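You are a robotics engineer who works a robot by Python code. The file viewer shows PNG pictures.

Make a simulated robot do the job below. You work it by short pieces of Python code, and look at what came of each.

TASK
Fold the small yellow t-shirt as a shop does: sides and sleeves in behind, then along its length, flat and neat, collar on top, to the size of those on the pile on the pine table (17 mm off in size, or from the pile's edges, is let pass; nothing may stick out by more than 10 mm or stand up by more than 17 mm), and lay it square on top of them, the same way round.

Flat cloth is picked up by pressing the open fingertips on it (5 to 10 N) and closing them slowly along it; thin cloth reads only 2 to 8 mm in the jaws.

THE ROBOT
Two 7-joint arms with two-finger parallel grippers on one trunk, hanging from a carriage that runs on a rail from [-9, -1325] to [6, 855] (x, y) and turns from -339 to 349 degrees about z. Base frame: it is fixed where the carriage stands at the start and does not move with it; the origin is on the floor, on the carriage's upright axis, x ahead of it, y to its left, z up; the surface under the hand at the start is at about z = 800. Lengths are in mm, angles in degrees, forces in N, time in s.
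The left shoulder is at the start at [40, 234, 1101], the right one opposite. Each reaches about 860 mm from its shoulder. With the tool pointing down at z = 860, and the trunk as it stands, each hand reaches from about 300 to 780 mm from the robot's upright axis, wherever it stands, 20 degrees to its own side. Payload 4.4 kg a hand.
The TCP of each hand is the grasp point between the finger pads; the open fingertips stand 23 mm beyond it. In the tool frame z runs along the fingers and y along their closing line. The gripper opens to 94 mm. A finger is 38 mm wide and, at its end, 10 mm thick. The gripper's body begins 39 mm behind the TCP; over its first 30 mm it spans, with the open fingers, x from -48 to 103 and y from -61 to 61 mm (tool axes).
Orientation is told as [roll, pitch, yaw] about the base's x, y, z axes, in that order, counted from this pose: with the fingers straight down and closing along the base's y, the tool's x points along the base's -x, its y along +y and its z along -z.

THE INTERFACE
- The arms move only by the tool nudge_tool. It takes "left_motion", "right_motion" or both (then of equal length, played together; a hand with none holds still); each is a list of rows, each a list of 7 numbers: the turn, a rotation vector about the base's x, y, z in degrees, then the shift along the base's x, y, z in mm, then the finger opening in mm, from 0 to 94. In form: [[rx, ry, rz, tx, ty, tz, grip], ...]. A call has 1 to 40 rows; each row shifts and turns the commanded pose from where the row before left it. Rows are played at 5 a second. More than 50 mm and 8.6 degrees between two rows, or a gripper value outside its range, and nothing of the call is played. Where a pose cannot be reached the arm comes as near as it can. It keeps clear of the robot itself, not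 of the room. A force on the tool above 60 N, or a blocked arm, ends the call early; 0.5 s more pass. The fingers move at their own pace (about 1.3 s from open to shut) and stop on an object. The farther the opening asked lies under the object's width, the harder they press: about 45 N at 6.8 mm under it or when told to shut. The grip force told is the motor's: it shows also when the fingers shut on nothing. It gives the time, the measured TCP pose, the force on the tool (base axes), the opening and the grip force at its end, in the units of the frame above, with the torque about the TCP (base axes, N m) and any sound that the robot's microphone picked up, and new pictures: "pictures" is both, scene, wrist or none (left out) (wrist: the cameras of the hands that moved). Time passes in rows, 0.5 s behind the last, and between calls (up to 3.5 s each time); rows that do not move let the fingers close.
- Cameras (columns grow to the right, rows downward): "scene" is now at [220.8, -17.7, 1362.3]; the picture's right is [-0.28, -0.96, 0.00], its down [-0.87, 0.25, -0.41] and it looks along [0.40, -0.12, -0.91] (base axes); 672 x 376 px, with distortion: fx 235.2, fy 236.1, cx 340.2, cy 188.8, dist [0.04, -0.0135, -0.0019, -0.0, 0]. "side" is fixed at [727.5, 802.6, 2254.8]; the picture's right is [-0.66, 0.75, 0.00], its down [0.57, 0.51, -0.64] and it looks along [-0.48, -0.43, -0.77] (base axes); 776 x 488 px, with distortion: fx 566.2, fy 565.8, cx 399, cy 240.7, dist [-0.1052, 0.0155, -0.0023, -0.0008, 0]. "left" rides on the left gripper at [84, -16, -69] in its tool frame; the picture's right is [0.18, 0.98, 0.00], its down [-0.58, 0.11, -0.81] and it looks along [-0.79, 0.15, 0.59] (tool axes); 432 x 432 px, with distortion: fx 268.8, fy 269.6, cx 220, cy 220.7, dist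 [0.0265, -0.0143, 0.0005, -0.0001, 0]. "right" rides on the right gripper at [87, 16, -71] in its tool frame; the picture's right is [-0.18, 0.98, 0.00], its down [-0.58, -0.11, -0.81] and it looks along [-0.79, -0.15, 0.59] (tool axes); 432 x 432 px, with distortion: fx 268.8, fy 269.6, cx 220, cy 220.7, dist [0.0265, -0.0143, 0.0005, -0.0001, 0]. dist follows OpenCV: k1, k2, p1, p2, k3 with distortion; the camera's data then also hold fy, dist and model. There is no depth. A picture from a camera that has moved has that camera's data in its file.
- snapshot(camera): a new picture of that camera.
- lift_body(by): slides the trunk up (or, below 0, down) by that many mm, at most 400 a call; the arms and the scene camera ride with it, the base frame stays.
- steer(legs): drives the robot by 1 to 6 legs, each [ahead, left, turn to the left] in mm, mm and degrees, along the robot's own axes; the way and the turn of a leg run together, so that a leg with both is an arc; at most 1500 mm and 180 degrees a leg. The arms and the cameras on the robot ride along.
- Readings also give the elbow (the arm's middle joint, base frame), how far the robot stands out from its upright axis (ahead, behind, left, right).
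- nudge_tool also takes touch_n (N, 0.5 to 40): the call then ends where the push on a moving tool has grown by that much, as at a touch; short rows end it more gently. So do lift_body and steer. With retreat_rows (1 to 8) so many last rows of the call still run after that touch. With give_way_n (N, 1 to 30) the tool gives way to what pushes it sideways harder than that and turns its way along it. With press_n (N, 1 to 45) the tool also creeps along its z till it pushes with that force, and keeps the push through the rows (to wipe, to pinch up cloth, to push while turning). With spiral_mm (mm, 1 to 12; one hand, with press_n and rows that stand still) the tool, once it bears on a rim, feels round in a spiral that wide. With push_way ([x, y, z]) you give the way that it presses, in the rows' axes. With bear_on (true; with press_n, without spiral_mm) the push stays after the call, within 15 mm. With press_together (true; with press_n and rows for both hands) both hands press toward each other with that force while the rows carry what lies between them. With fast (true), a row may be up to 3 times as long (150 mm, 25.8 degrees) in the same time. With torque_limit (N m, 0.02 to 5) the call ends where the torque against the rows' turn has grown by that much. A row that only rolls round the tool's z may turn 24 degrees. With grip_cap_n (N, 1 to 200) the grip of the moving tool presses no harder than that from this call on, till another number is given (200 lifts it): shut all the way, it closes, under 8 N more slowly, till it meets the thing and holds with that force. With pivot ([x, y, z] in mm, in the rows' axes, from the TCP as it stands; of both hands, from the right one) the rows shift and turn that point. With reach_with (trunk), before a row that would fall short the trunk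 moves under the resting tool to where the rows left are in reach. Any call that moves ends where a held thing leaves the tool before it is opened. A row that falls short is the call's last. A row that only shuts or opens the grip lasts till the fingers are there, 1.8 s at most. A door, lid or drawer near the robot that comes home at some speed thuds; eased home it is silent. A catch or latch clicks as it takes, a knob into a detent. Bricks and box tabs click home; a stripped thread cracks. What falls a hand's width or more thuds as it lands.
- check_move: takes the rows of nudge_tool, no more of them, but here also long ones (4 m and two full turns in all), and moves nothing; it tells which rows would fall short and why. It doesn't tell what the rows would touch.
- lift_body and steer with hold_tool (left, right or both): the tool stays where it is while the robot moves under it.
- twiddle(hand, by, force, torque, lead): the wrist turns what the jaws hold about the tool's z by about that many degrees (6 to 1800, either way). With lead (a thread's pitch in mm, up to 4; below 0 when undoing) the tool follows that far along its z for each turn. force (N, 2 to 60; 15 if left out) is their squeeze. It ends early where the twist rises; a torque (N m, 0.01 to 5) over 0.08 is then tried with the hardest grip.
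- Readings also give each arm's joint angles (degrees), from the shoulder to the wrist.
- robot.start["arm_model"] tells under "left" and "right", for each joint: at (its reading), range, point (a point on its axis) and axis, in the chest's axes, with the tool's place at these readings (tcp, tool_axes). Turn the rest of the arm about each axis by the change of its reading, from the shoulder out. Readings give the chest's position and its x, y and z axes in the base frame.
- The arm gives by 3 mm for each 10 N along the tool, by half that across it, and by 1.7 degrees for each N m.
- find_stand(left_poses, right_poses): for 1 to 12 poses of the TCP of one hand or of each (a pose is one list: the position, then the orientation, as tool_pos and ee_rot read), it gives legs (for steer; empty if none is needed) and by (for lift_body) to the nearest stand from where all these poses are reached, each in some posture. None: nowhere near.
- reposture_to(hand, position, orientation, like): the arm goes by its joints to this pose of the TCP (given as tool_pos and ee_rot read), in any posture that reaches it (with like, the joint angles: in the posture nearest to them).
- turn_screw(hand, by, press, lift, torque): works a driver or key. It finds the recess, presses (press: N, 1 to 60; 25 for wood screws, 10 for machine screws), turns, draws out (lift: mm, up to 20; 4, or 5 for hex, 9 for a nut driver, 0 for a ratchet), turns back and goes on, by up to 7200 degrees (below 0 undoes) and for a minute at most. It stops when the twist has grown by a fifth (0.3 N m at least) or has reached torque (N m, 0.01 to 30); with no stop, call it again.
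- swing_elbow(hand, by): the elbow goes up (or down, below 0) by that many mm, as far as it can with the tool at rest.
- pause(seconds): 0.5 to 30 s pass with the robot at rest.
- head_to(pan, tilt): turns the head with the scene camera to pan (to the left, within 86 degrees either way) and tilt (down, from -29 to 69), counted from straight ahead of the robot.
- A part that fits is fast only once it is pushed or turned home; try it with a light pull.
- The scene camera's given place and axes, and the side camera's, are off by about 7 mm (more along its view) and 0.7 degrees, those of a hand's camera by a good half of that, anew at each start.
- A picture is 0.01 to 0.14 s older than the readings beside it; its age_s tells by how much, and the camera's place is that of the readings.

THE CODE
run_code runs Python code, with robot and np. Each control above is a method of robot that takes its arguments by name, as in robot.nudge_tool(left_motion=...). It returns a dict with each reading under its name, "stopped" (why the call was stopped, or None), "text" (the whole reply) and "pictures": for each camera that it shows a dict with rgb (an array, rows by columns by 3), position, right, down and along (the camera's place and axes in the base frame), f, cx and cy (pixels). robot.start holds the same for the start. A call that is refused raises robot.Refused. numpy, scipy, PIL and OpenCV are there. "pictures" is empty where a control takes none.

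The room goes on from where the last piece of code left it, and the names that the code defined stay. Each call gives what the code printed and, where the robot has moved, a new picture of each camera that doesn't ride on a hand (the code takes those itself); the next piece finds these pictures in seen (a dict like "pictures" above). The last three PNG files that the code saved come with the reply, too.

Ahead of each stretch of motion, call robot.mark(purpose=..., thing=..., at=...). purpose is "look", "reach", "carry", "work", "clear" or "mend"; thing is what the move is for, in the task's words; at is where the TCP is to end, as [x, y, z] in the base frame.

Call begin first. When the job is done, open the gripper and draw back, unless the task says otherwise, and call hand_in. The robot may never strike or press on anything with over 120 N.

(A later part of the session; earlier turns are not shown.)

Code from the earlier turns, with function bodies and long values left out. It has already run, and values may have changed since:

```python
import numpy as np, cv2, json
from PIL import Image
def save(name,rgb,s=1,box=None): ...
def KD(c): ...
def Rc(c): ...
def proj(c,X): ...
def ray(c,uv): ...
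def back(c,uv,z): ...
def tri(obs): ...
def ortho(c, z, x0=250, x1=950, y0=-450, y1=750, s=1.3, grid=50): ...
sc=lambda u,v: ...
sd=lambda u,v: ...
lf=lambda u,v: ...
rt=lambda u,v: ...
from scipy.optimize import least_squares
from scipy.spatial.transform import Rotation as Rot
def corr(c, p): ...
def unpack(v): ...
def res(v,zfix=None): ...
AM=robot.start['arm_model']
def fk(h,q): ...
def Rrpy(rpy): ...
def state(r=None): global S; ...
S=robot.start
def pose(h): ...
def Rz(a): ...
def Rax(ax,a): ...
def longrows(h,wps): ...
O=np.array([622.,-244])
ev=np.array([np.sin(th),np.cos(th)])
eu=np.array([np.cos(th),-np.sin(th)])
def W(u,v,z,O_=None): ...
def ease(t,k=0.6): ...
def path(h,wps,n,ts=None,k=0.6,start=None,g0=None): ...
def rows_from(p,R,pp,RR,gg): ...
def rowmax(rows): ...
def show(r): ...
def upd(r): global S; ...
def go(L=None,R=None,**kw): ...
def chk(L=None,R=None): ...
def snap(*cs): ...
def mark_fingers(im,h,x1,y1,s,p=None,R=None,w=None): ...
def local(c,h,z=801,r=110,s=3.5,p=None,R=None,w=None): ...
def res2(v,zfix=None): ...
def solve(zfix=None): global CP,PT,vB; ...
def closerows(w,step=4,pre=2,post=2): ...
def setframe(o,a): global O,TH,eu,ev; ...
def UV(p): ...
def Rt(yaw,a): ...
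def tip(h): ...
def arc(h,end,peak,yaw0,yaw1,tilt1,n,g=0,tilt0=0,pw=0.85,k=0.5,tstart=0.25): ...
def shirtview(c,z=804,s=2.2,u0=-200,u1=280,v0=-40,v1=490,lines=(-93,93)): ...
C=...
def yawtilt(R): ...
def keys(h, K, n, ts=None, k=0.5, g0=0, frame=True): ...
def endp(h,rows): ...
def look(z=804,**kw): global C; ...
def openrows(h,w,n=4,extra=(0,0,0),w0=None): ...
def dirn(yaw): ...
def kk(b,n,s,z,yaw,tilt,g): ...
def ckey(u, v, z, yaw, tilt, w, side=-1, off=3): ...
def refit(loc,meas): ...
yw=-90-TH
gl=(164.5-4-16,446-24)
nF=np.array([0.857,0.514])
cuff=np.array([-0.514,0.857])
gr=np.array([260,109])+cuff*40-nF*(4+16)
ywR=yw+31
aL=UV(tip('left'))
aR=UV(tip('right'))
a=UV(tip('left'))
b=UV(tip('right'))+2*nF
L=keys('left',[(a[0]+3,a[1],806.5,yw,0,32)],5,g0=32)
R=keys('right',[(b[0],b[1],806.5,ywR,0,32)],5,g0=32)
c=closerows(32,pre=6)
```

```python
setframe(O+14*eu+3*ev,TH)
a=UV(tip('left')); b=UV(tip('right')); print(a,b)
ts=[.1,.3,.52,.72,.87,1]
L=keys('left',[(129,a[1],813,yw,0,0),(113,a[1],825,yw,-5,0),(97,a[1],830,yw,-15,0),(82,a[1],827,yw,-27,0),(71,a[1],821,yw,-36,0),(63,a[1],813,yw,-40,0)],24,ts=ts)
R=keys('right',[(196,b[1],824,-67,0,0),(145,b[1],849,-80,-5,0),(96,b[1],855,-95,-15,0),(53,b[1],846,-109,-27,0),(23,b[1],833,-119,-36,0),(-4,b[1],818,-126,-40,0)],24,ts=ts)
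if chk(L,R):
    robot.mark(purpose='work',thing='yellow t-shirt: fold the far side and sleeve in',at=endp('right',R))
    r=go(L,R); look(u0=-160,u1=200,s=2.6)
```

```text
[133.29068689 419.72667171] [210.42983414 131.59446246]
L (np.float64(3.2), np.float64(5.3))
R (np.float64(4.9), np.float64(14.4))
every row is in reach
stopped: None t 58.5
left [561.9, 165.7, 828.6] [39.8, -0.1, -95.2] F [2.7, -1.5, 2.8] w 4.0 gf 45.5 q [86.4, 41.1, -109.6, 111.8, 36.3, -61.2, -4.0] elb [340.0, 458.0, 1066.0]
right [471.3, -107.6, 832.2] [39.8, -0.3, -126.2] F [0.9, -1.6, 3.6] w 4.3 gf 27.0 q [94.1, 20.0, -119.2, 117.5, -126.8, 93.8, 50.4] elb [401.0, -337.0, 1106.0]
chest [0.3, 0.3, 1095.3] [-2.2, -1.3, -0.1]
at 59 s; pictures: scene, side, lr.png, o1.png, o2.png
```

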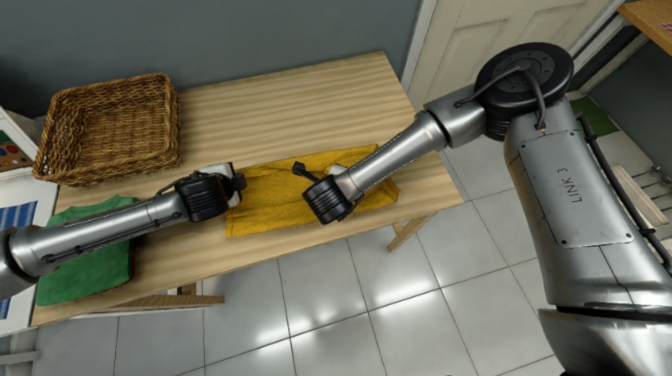

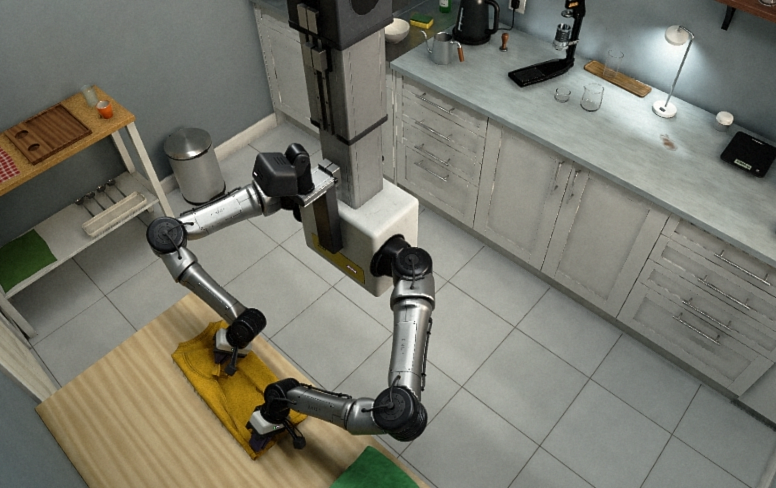

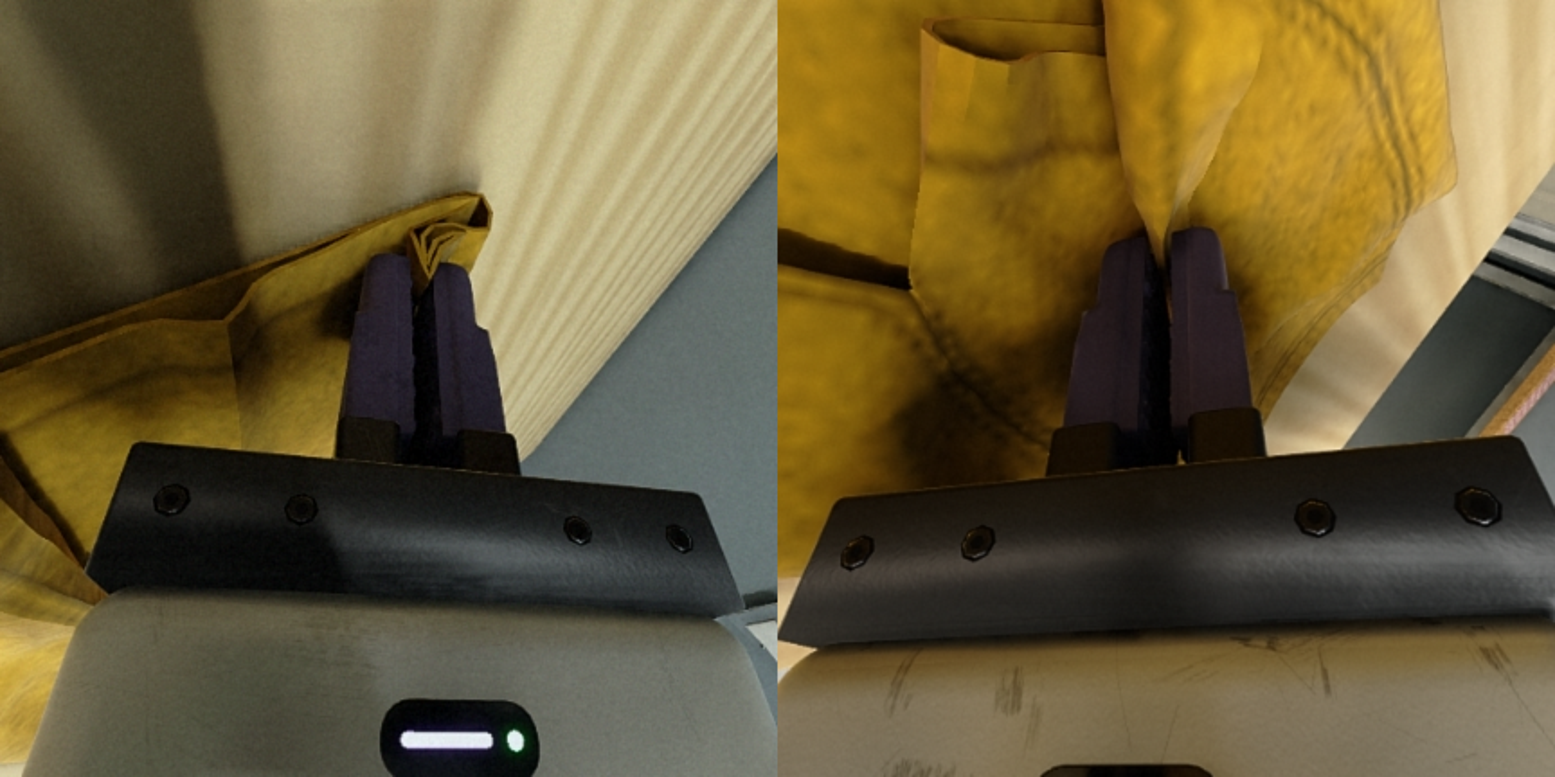

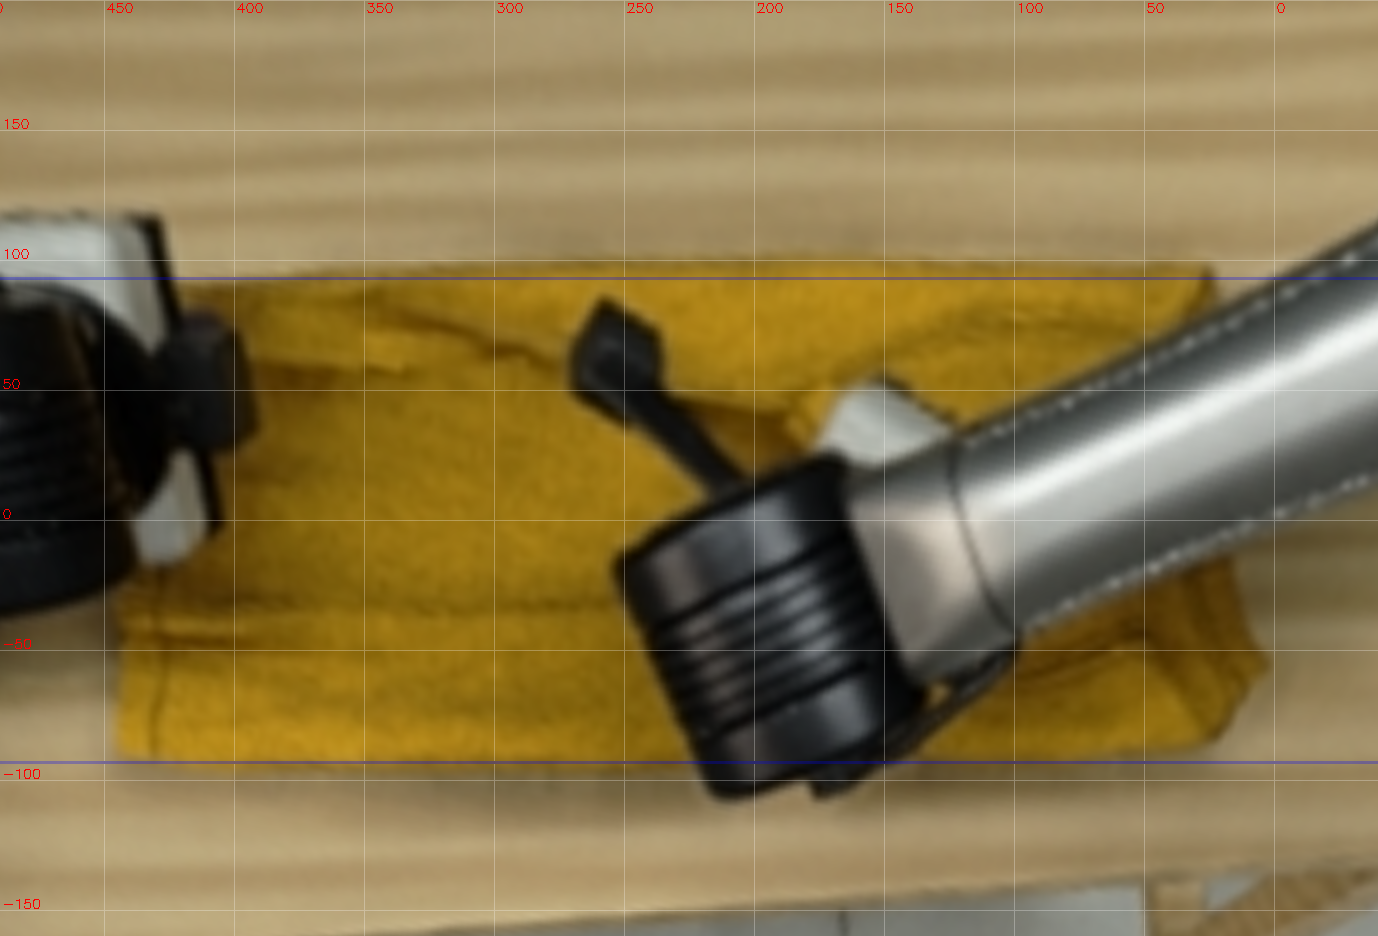

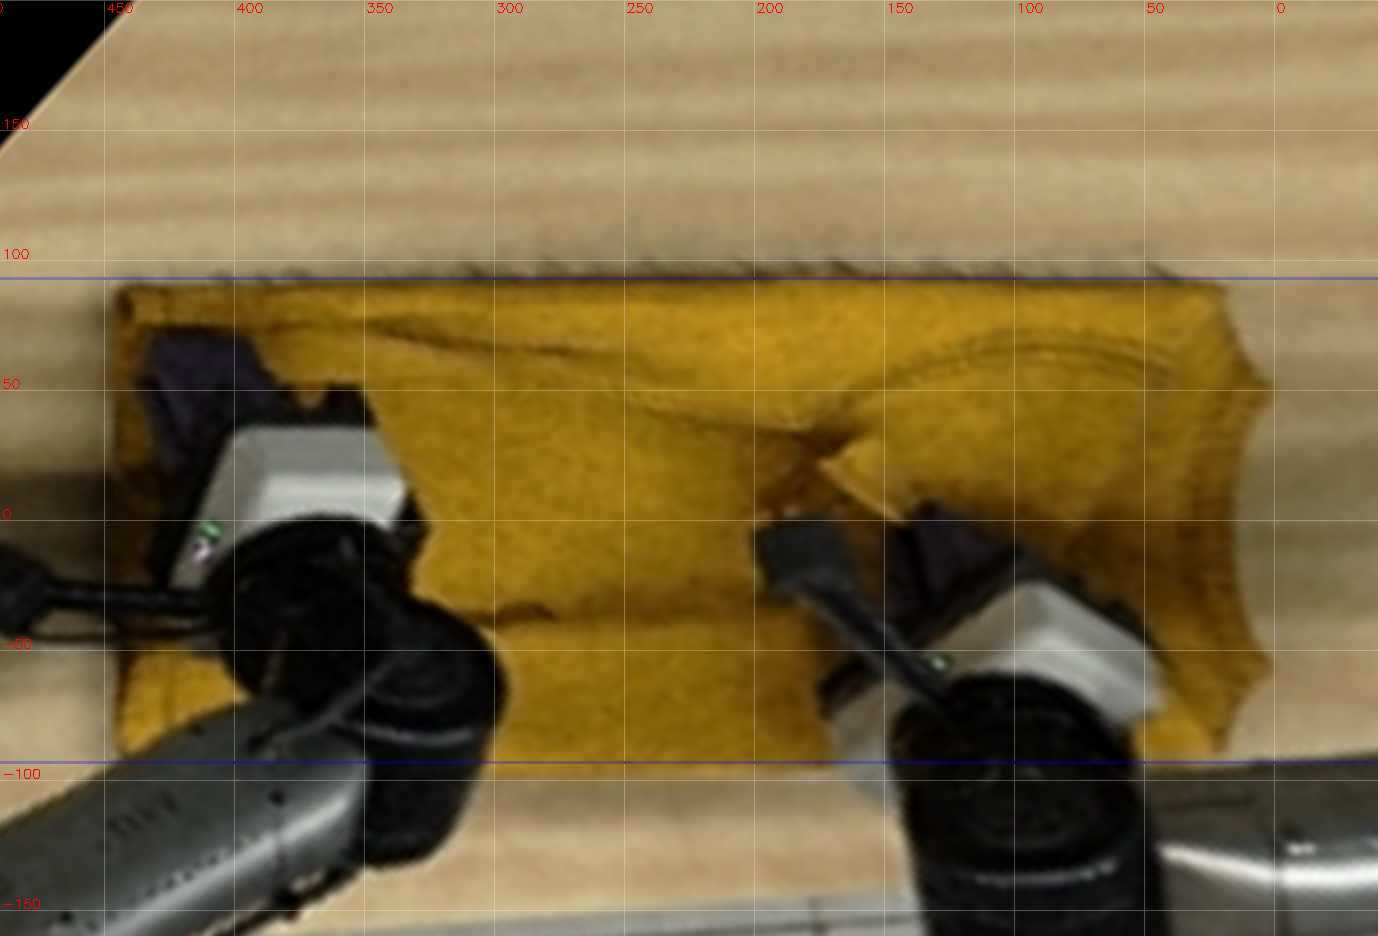

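```python
def release(h,w=24,out=26,rise=3):
    p,R=pose(h); rows=openrows(h,w,4,extra=(0,0,rise))
    d=-R[:,2]*out
    return rows+[[0,0,0]+[float(x) for x in d*a]+[w] for a in(0.25,0.35,0.4)]
L=release('left');R=release('right')
robot.mark(purpose='clear',thing='yellow t-shirt: let go of the far flap',at=endp('right',R))
r=go(L,R); look(u0=-160,u1=200,s=2.6)
```

```text
stopped: None t 60.7
left [552.2, 166.2, 857.4] [39.8, -0.2, -95.2] F [0.0, -1.0, 1.4] w 23.9 gf 0.0 q [89.1, 42.7, -108.3, 115.5, 39.2, -63.7, -4.9] elb [335.0, 466.0, 1081.0]
right [463.0, -102.4, 861.1] [39.8, -0.3, -126.1] F [0.2, -2.1, 1.6] w 23.9 gf 0.0 q [96.6, 20.1, -116.7, 120.1, -123.4, 96.2, 50.3] elb [400.0, -337.0, 1123.0]
chest [-0.1, -0.0, 1095.2] [-2.2, -1.3, -0.1]
at 61 s; pictures: scene, side, lr.png, o1.png, o2.png
```

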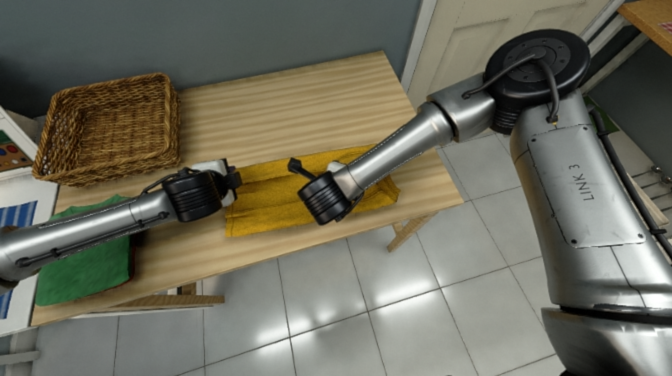

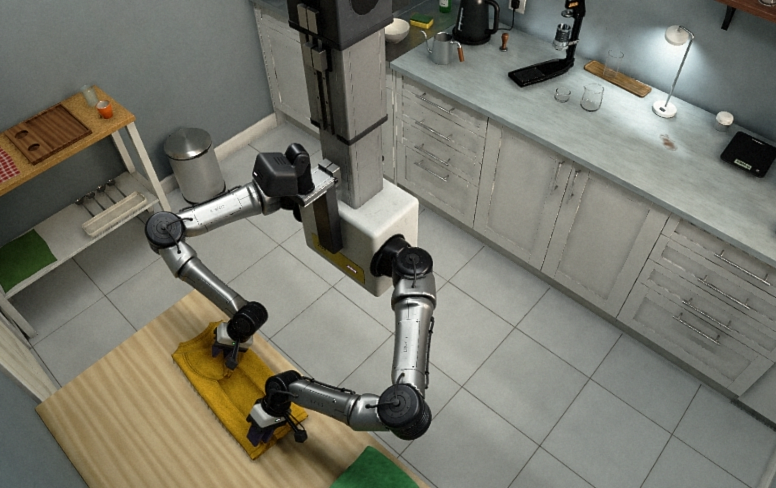

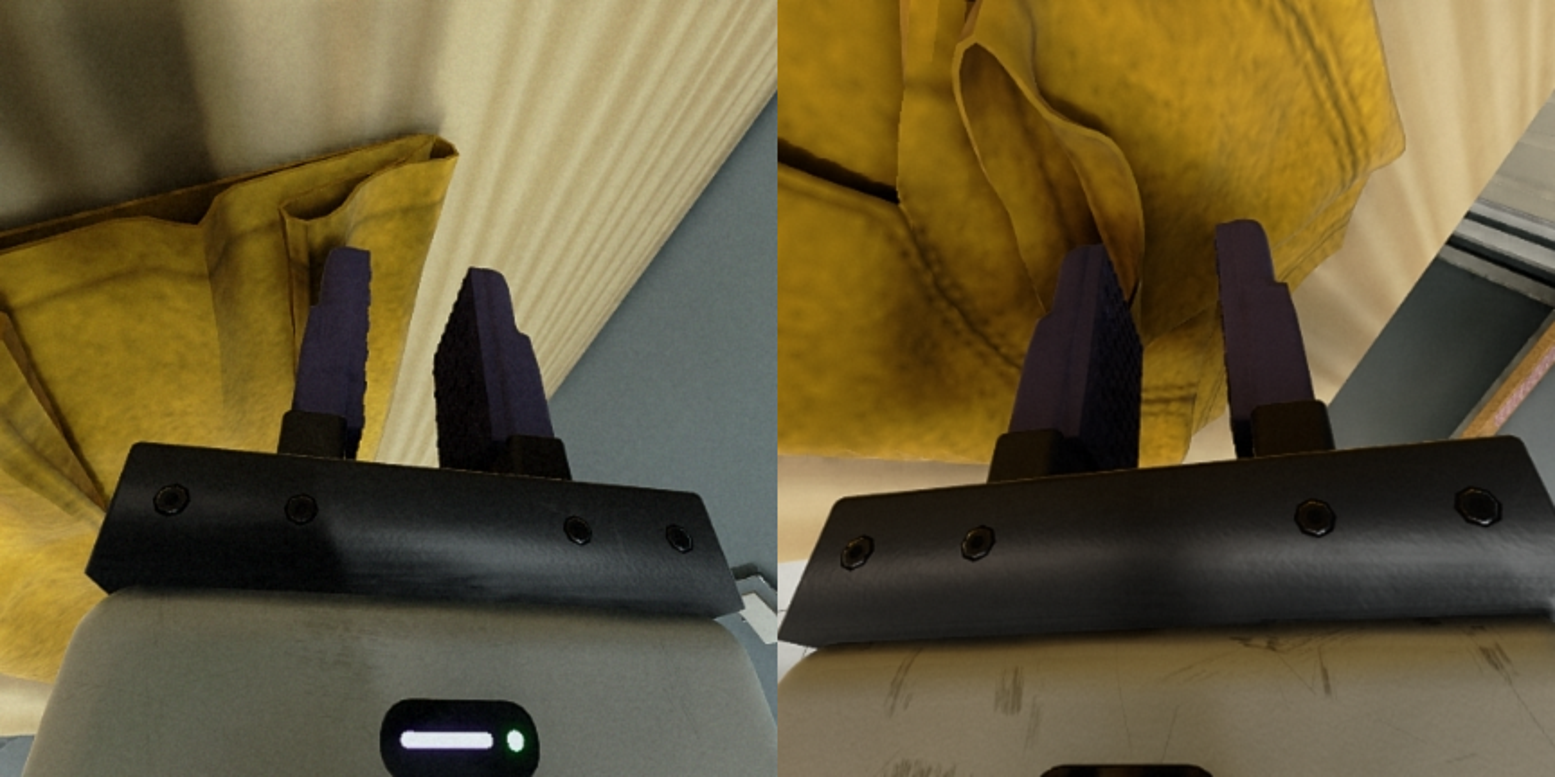

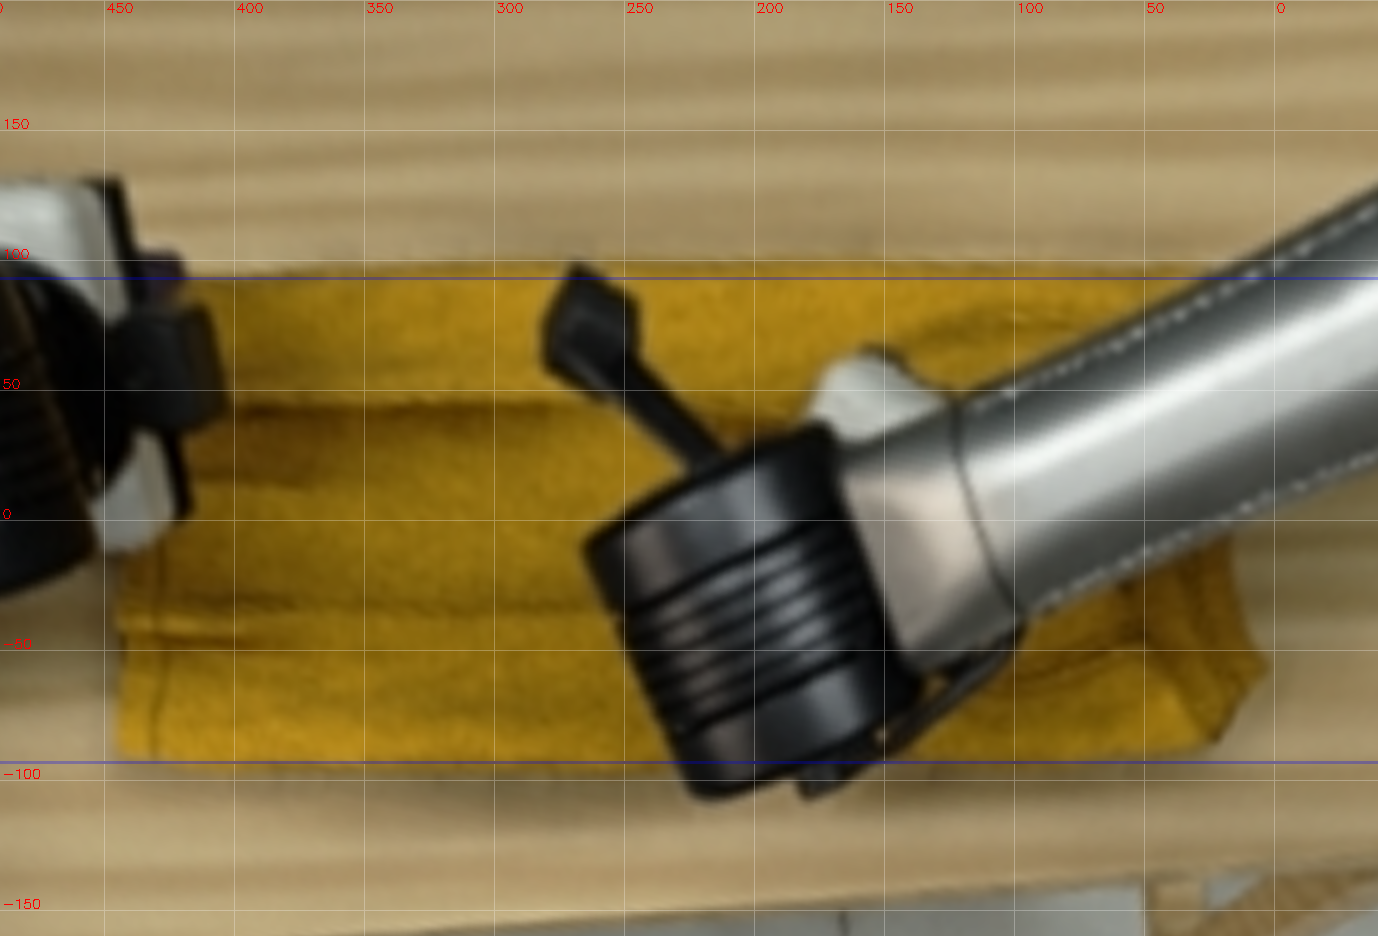

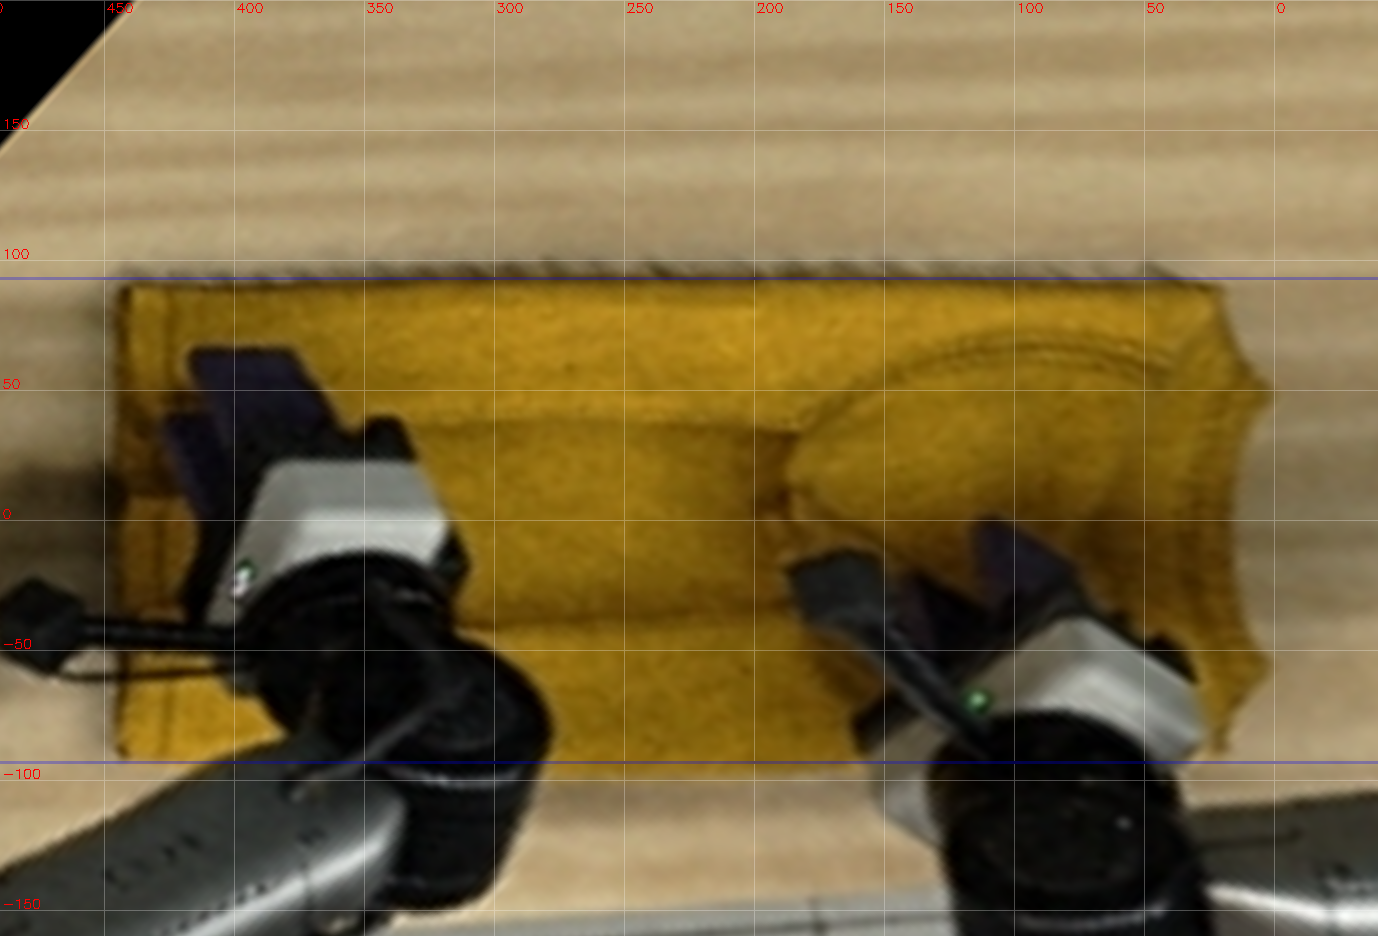

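```python
rr=lambda u,v:np.array([(u-777.6+.5)/1.8-.5,(v+.5)/1.8-.5])
ll=lambda u,v:np.array([(u+.5)/1.8-.5,(v+.5)/1.8-.5])
nS=dirn(-126); tS=np.array([-nS[1],nS[0]]); b0=np.array([-4,131.6])
for nm,pts,zs in[('upper',[(965,40),(1040,110),(1110,140),(1140,220),(1135,300)],(812,820)),('lower',[(965,110),(1000,210),(1040,300)],(808,814))]:
    for z in zs:
        print(nm,z,[tuple(np.round([(UV(q)-b0)@nS,(UV(q)-b0)@tS]).tolist()) for q in back(C['right'],[rr(*p) for p in pts],z)])
def chest(y,hd,z): return np.array([0,y,z]),Rz(hd)
def ik(h,p,R,q0,ch,ze=None):
    c,Q=ch; pl=Q.T@(p-c); Rl=Q.T@R; rg=np.array(AM[h]['range'])
    def f(q):
        a,b,pts=fk(h,q)
        # elbow a little above the shoulder-wrist line, as the arm keeps it
        return np.r_[(a-pl),np.degrees(Rot.from_matrix(b@Rl.T).as_rotvec())*3,0.03*(pts[3][2]-(0.53*pts[5][2]+55)),0.002*(q-q0)]
    s=least_squares(f,np.clip(q0,rg[:,0]+.1,rg[:,1]-.1),bounds=(rg[:,0],rg[:,1]),max_nfev=40)
    pts=fk(h,s.x)[2]@Q.T+c
    return s.x,np.linalg.norm(s.fun[:6]),pts
def segd(a,b,c,d):
    t=np.linspace(0,1,15)[:,None]; return np.linalg.norm((a+t*(b-a))[:,None]-(c+t*(d-c))[None],axis=2).min()
def evalstand(y,hd,z,seq,verbose=False):
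    ch=chest(y,hd,z); q={h:np.array(S[h+'_joint angles']) for h in('left','right')}; worst=[0,999,999]
    for pl,pr in seq:
        P_={};e=0
        for h,(p,R) in(('left',pl),('right',pr)):
            q[h],er,P_[h]=ik(h,p,R,q[h],ch); e=max(e,er)
        d=segd(P_['left'][3],P_['left'][5],P_['right'][3],P_['right'][5])
        m=min(min(np.min(q[h]-np.array(AM[h]['range'])[:,0]),np.min(np.array(AM[h]['range'])[:,1]-q[h])) for h in q)
        worst=[max(worst[0],e),min(worst[1],d),min(worst[2],m)]
        if verbose: print(round(e,1),round(d),np.round(q['left']),np.round(q['right']))
    return np.round(worst,1)
def tp(u,v,z,yaw,tilt):
    R=Rt(yaw,tilt); return W(u,v,z)-23*R[:,2],R
yl=-TH; yr=-180-TH
seq=[(tp(-67,v,z,yl,-a),tp(67,v,z,yr,a)) for v,z,a in[(424,850,0),(424,805,0),(230,900,10),(50,822,35),(212,812,0),(60,1030,0)]]
for y,hd in[(0,0),(-60,15),(-100,20),(-140,25),(-150,35),(-200,35),(-220,45)]:
    print(y,hd,evalstand(y,hd,1060,seq))
```

```text
upper 812 [(-24.0, 54.0), (-15.0, 37.0), (0.0, 24.0), (2.0, -0.0), (-8.0, -24.0)]
upper 820 [(-26.0, 56.0), (-18.0, 40.0), (-4.0, 28.0), (-2.0, 6.0), (-11.0, -17.0)]
lower 808 [(-29.0, 43.0), (-32.0, 21.0), (-34.0, -7.0)]
lower 814 [(-30.0, 44.0), (-33.0, 24.0), (-36.0, -2.0)]
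0 0 [ 26.1 106.7   0. ]
-60 15 [ 52.8 121.8   0. ]
-100 20 [ 46.5 125.1   0. ]
-140 25 [ 40.3 124.6   0. ]
-150 35 [ 76.9 131.6   0. ]
-200 35 [ 42.1 125.8   0. ]
-220 45 [ 70.8 131.7   0. ]
at 61 s; pictures: none, as the robot has not moved
```

```python
for y,hd in[(0,0),(-140,25)]:
    print(y,hd); evalstand(y,hd,1060,seq,True)
seq=[(tp(-67,v,z,yl,-a),tp(67,v,z,yr,a)) for v,z,a in[(424,805,0),(230,900,10),(50,822,30),(212,812,0)]]
for z in (1100,1000):
  for y,hd in[(0,0),(0,10),(-30,10),(-60,10),(-60,15),(-60,20),(-90,15),(-90,20),(-90,25),(-120,25)]:
    print(z,y,hd,evalstand(y,hd,z,seq))
```

```text
0 0
0.0 112 [ 100.   45. -107.  119.   92.  -78.   68.] [ 100.  -20. -120.   43.  -59.   75.   61.]
0.0 112 [  96.   44. -109.  118.   86.  -75.   69.] [  96.  -22. -125.   41.  -57.   71.   60.]
0.0 121 [101.  11. -99. 105.  98. -91.  87.] [ 102.   20. -104.   87.  -75.   72.   69.]
26.1 123 [  81.  -23.  -94.   66.   79. -115.   83.] [  94.   51. -110.   97.  -60.   48.   35.]
0.0 123 [  95.   12. -105.  105.   91.  -75.   87.] [  95.   17. -108.   85.  -84.   74.   71.]
0.0 107 [112.  -9. -90.  79. 112. -91.  83.] [ 117.   37. -105.   92.  -69.   91.   58.]
-140 25
0.0 125 [  98.   27. -106.   95.   96.  -78.   36.] [  99.   -6. -121.   44.  -60.   75.   74.]
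0.0 125 [  95.   27. -108.   94.   93.  -74.   36.] [  96.   -8. -125.   42.  -58.   71.   73.]
0.0 134 [101.   4. -98.  98.  95. -90.  63.] [ 103.   35. -105.   98.  -80.   71.   90.]
40.3 162 [  78.  -23.  -93.   82.   67. -115.   72.] [ 100.   73. -117.  119.  -84.   40.   69.]
0.0 134 [  95.    4. -105.   97.   93.  -75.   62.] [  95.   32. -108.   95.  -87.   75.   91.]
0.0 130 [112. -14. -86.  82. 112. -91.  67.] [ 126.   53. -112.  108.  -68.   91.   81.]
1100 0 0 [ 15.8 110.7   0. ]
1100 0 10 [ 62.6 124.6   0. ]
1100 -30 10 [ 40.6 122.1   0. ]
1100 -60 10 [ 18.5 115.9   0. ]
1100 -60 15 [ 41.6 124.    0. ]
1100 -60 20 [ 64.  128.6   0. ]
1100 -90 15 [ 19.7 117.9   0. ]
1100 -90 20 [ 42.3 125.6   0. ]
1100 -90 25 [ 64.3 130.    0. ]
1100 -120 25 [ 42.9 126.9   0. ]
1000 0 0 [ 14.3 112.3   0. ]
1000 0 10 [ 63.1 124.9   0. ]
1000 -30 10 [ 40.9 122.8   0. ]
1000 -60 10 [ 18.5 118.6   0. ]
1000 -60 15 [ 42.7 124.8   0. ]
1000 -60 20 [ 66.1 129.2   0. ]
1000 -90 15 [ 20.4 121.    0. ]
1000 -90 20 [ 44.2 126.6   0. ]
1000 -90 25 [ 67.2 130.3   0. ]
1000 -120 25 [ 45.5 128.    0. ]
at 61 s; pictures: none, as the robot has not moved
```

```python
c0=b0+nS*21+tS*10
a=UV(tip('right')); print(a,c0)
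R=keys('right',[(a[0]+8,a[1]-3,848,-126,-22,20),(c0[0]-2,c0[1]+1,836,-126,-2,14),(c0[0],c0[1],815,-126,5,14)],16,ts=[1,2.2,3.2],g0=24)
L=keys('left',[(10,424,862,-70,-22,28),(-45,424,866,-30,-6,32),(-67,424,856,yl,0,32)],16,ts=[1,2.2,3.2],g0=24)
if chk(L,R):
    robot.mark(purpose='reach',thing='yellow t-shirt: far cuff and hem',at=endp('right',R))
    r=go(L,R); look(u0=-160,u1=200,s=2.6)
```

```text
[-14.20334785 136.41929633] [ 19.15581954 129.40727987]
L (np.float64(9.8), np.float64(11.5))
R (np.float64(4.8), np.float64(8.5))
every row is in reach
Traceback (most recent call last):
  File "code22", line 8, in <module>
    r=go(L,R); look(u0=-160,u1=200,s=2.6)
  File "code5", line 38, in go
    r=robot.nudge_tool(**a,**kw); upd(r); show(r); return r
Refused: row 7 steps farther than a row can; nothing moved
at 61 s; pictures: scene, side
```

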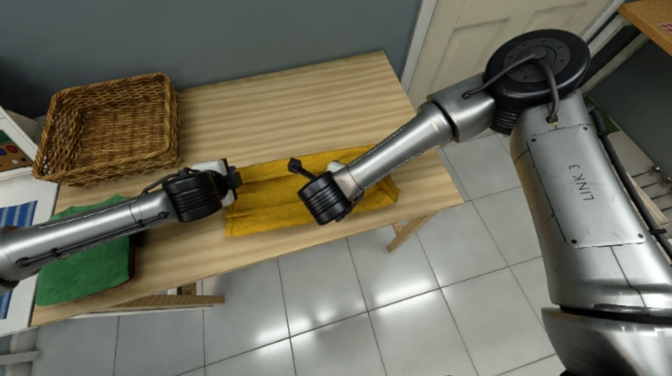

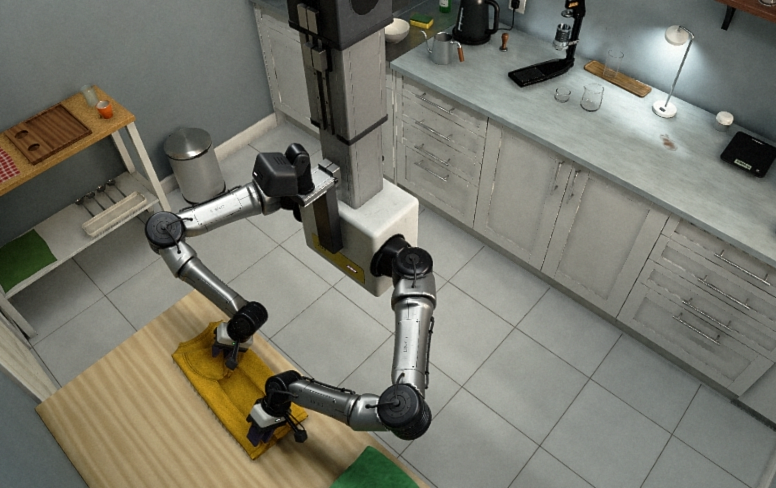

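```python
R=keys('right',[(a[0]+8,a[1]-3,848,-126,-22,20),(c0[0]-2,c0[1]+1,836,-126,-2,14),(c0[0],c0[1],815,-126,5,14)],18,ts=[1,2.2,3.2],g0=24,k=0.35)
L=keys('left',[(10,424,862,-68,-25,28),(-45,424,866,-34,-10,32),(-67,424,856,yl,0,32)],18,ts=[1,2.2,3.2],g0=24,k=0.35)
if chk(L,R):
    robot.mark(purpose='reach',thing='yellow t-shirt: far cuff and hem',at=endp('right',R))
    r=go(L,R); look(u0=-160,u1=200,s=2.6)
```

```text
L (np.float64(6.6), np.float64(9.7))
R (np.float64(4.0), np.float64(7.1))
every row is in reach
stopped: None t 65.4
left [448.1, 180.2, 879.3] [-0.1, 0.4, -5.1] F [-0.3, -1.1, 1.7] w 32.9 gf 0.0 q [83.6, 45.7, -92.5, 117.8, 83.2, -85.9, 67.3] elb [322.0, 480.0, 1069.0]
right [509.7, -122.7, 837.6] [-4.7, 0.0, -126.3] F [0.5, 1.5, 0.8] w 14.9 gf 0.0 q [88.1, 32.4, -104.0, 99.3, -89.4, 74.4, 12.7] elb [372.0, -409.0, 1083.0]
chest [0.0, 0.0, 1101.7] [-2.2, -1.3, -0.1]
at 65 s; pictures: scene, side, lr.png, o1.png, o2.png
```

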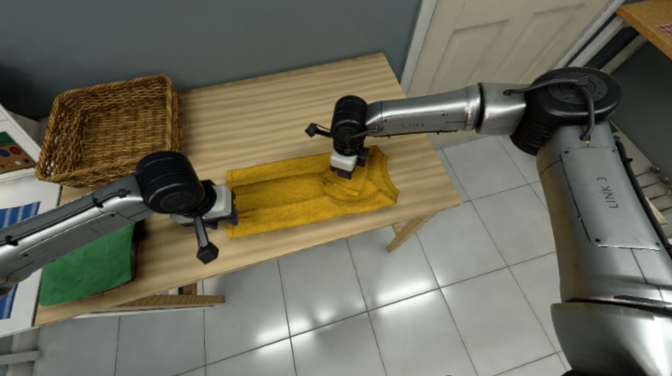

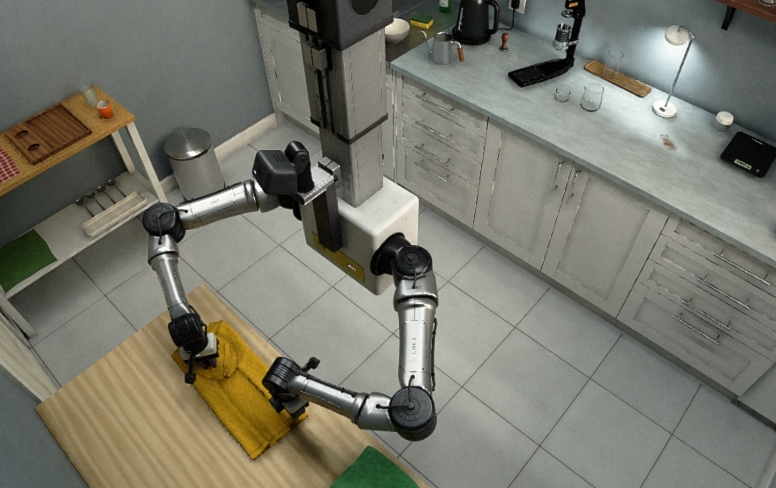

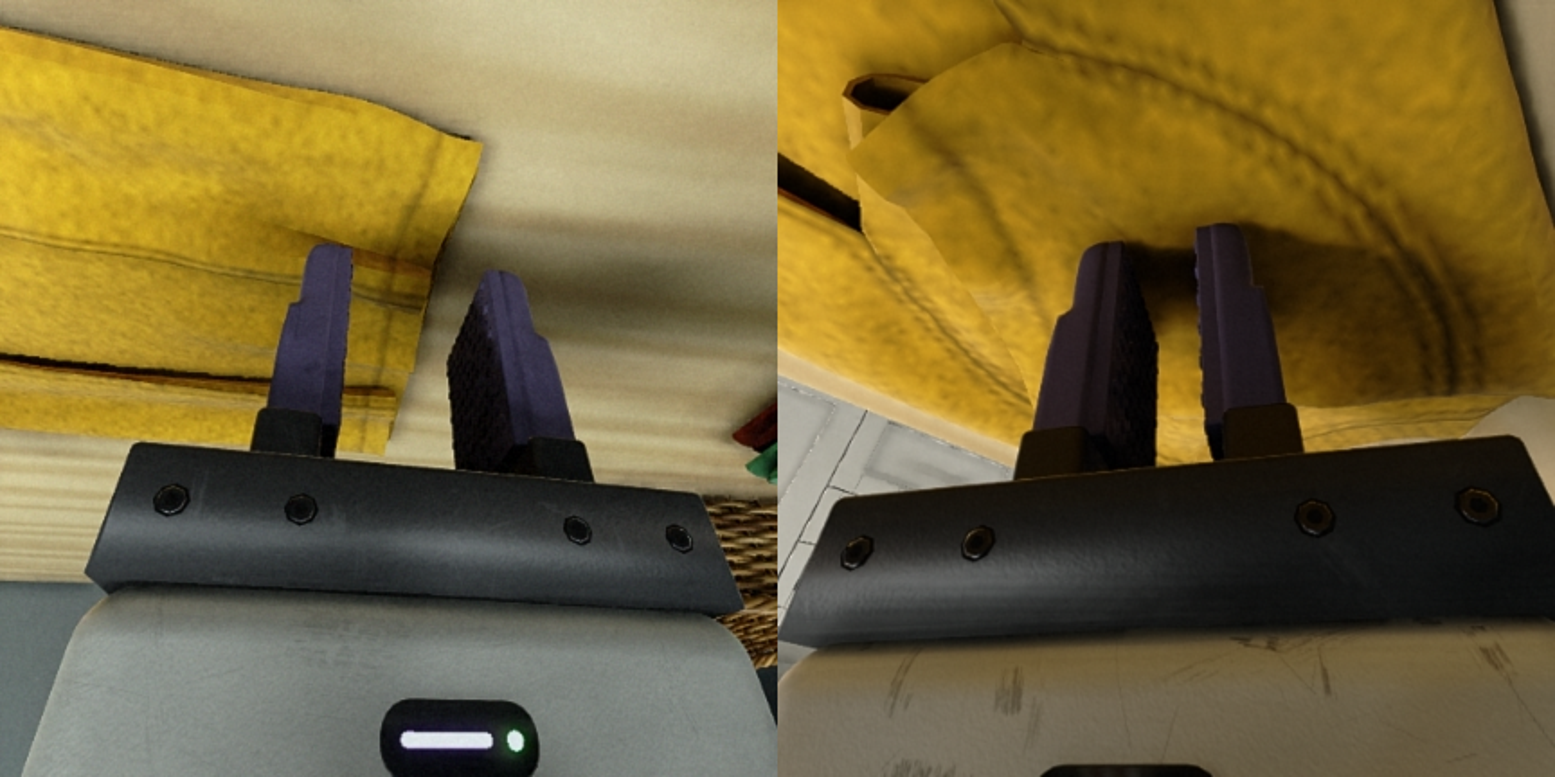

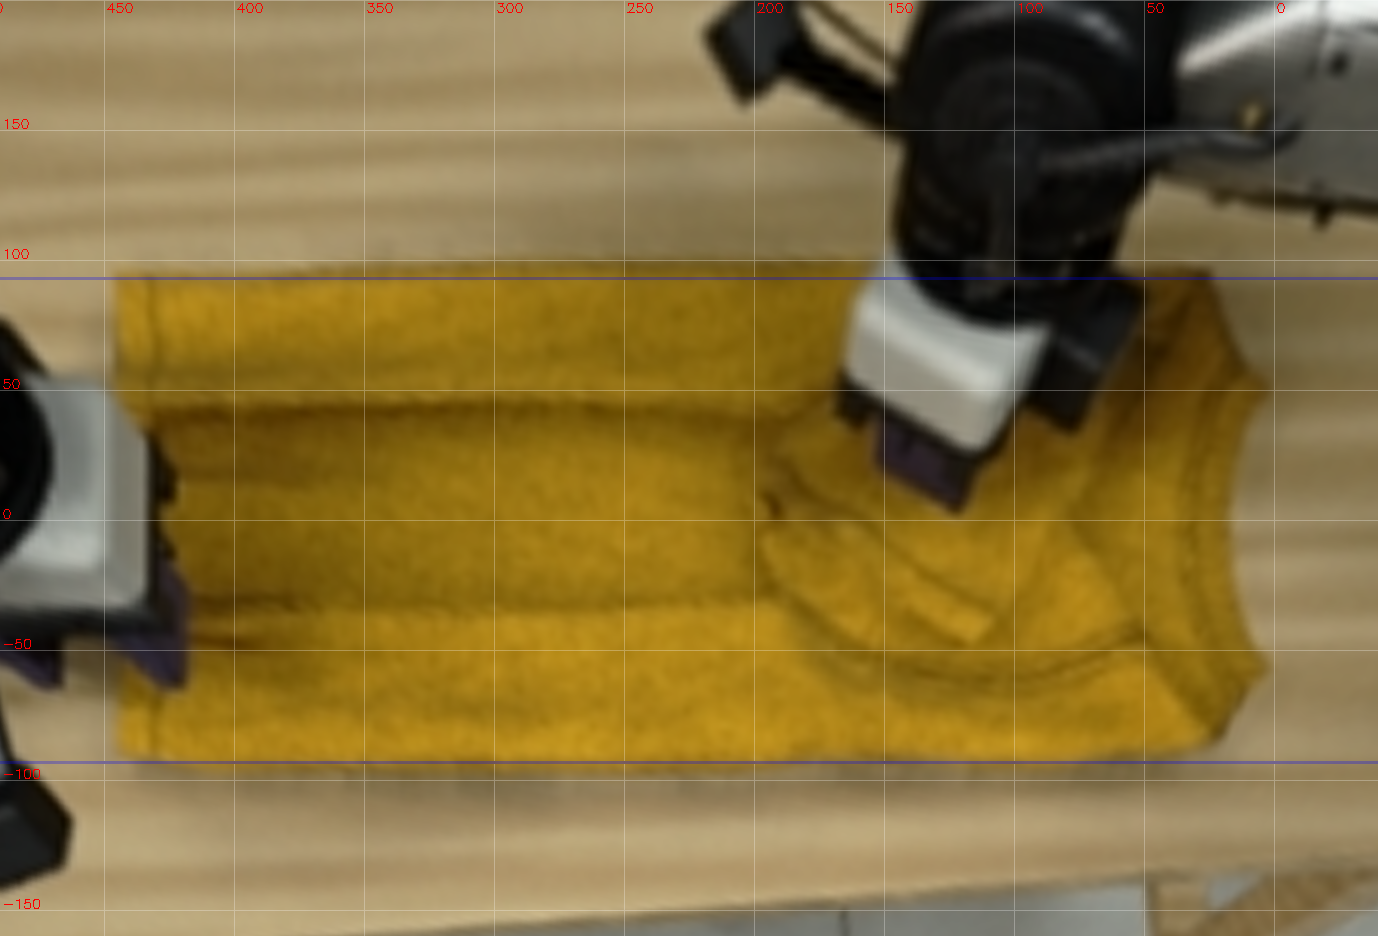

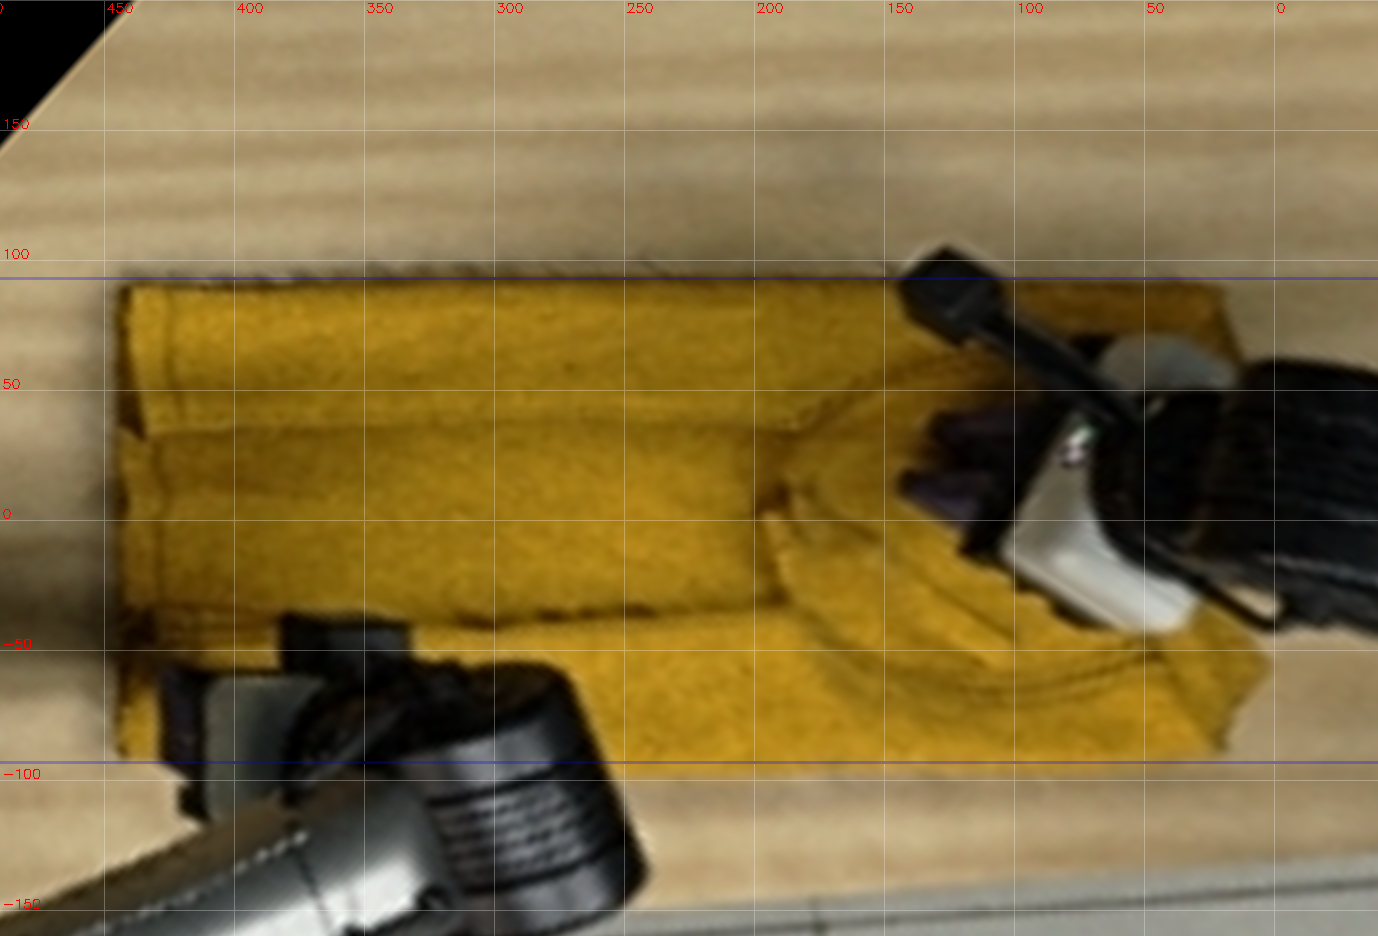

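```python
R=keys('right',[(30,138,845,-131,4,18),(70,280,868,-162,0,30),(67,424,850,yr,0,32)],16,ts=[2,7,13],g0=15,k=0.5)
if chk(None,R):
    robot.mark(purpose='reach',thing='yellow t-shirt: hem corners',at=list(W(67,424,830)))
    r=go(None,R); look(u0=-160,u1=200,s=2.6)
    Image.fromarray(np.hstack([local(C[h],h,805) for h in('left','right')])).save('o1.png')
```

```text
R (np.float64(7.5), np.float64(37.5))
every row is in reach
stopped: None t 69.0
left [448.0, 179.9, 879.2] [-0.1, 0.4, -5.2] F [-0.2, -1.4, 1.2] w 32.9 gf 0.1 q [83.6, 45.6, -92.5, 117.8, 83.2, -85.9, 67.3] elb [322.0, 480.0, 1069.0]
right [580.6, 168.1, 872.7] [-0.1, 0.1, 175.0] F [1.1, 0.0, 0.2] w 30.7 gf 0.1 q [87.0, -17.5, -100.0, 41.5, -85.1, 81.7, 63.9] elb [387.0, -92.0, 1078.1]
chest [0.0, 0.0, 1101.7] [-2.2, -1.3, -0.1]
at 69 s; pictures: scene, side, lr.png, o2.png, o1.png
```

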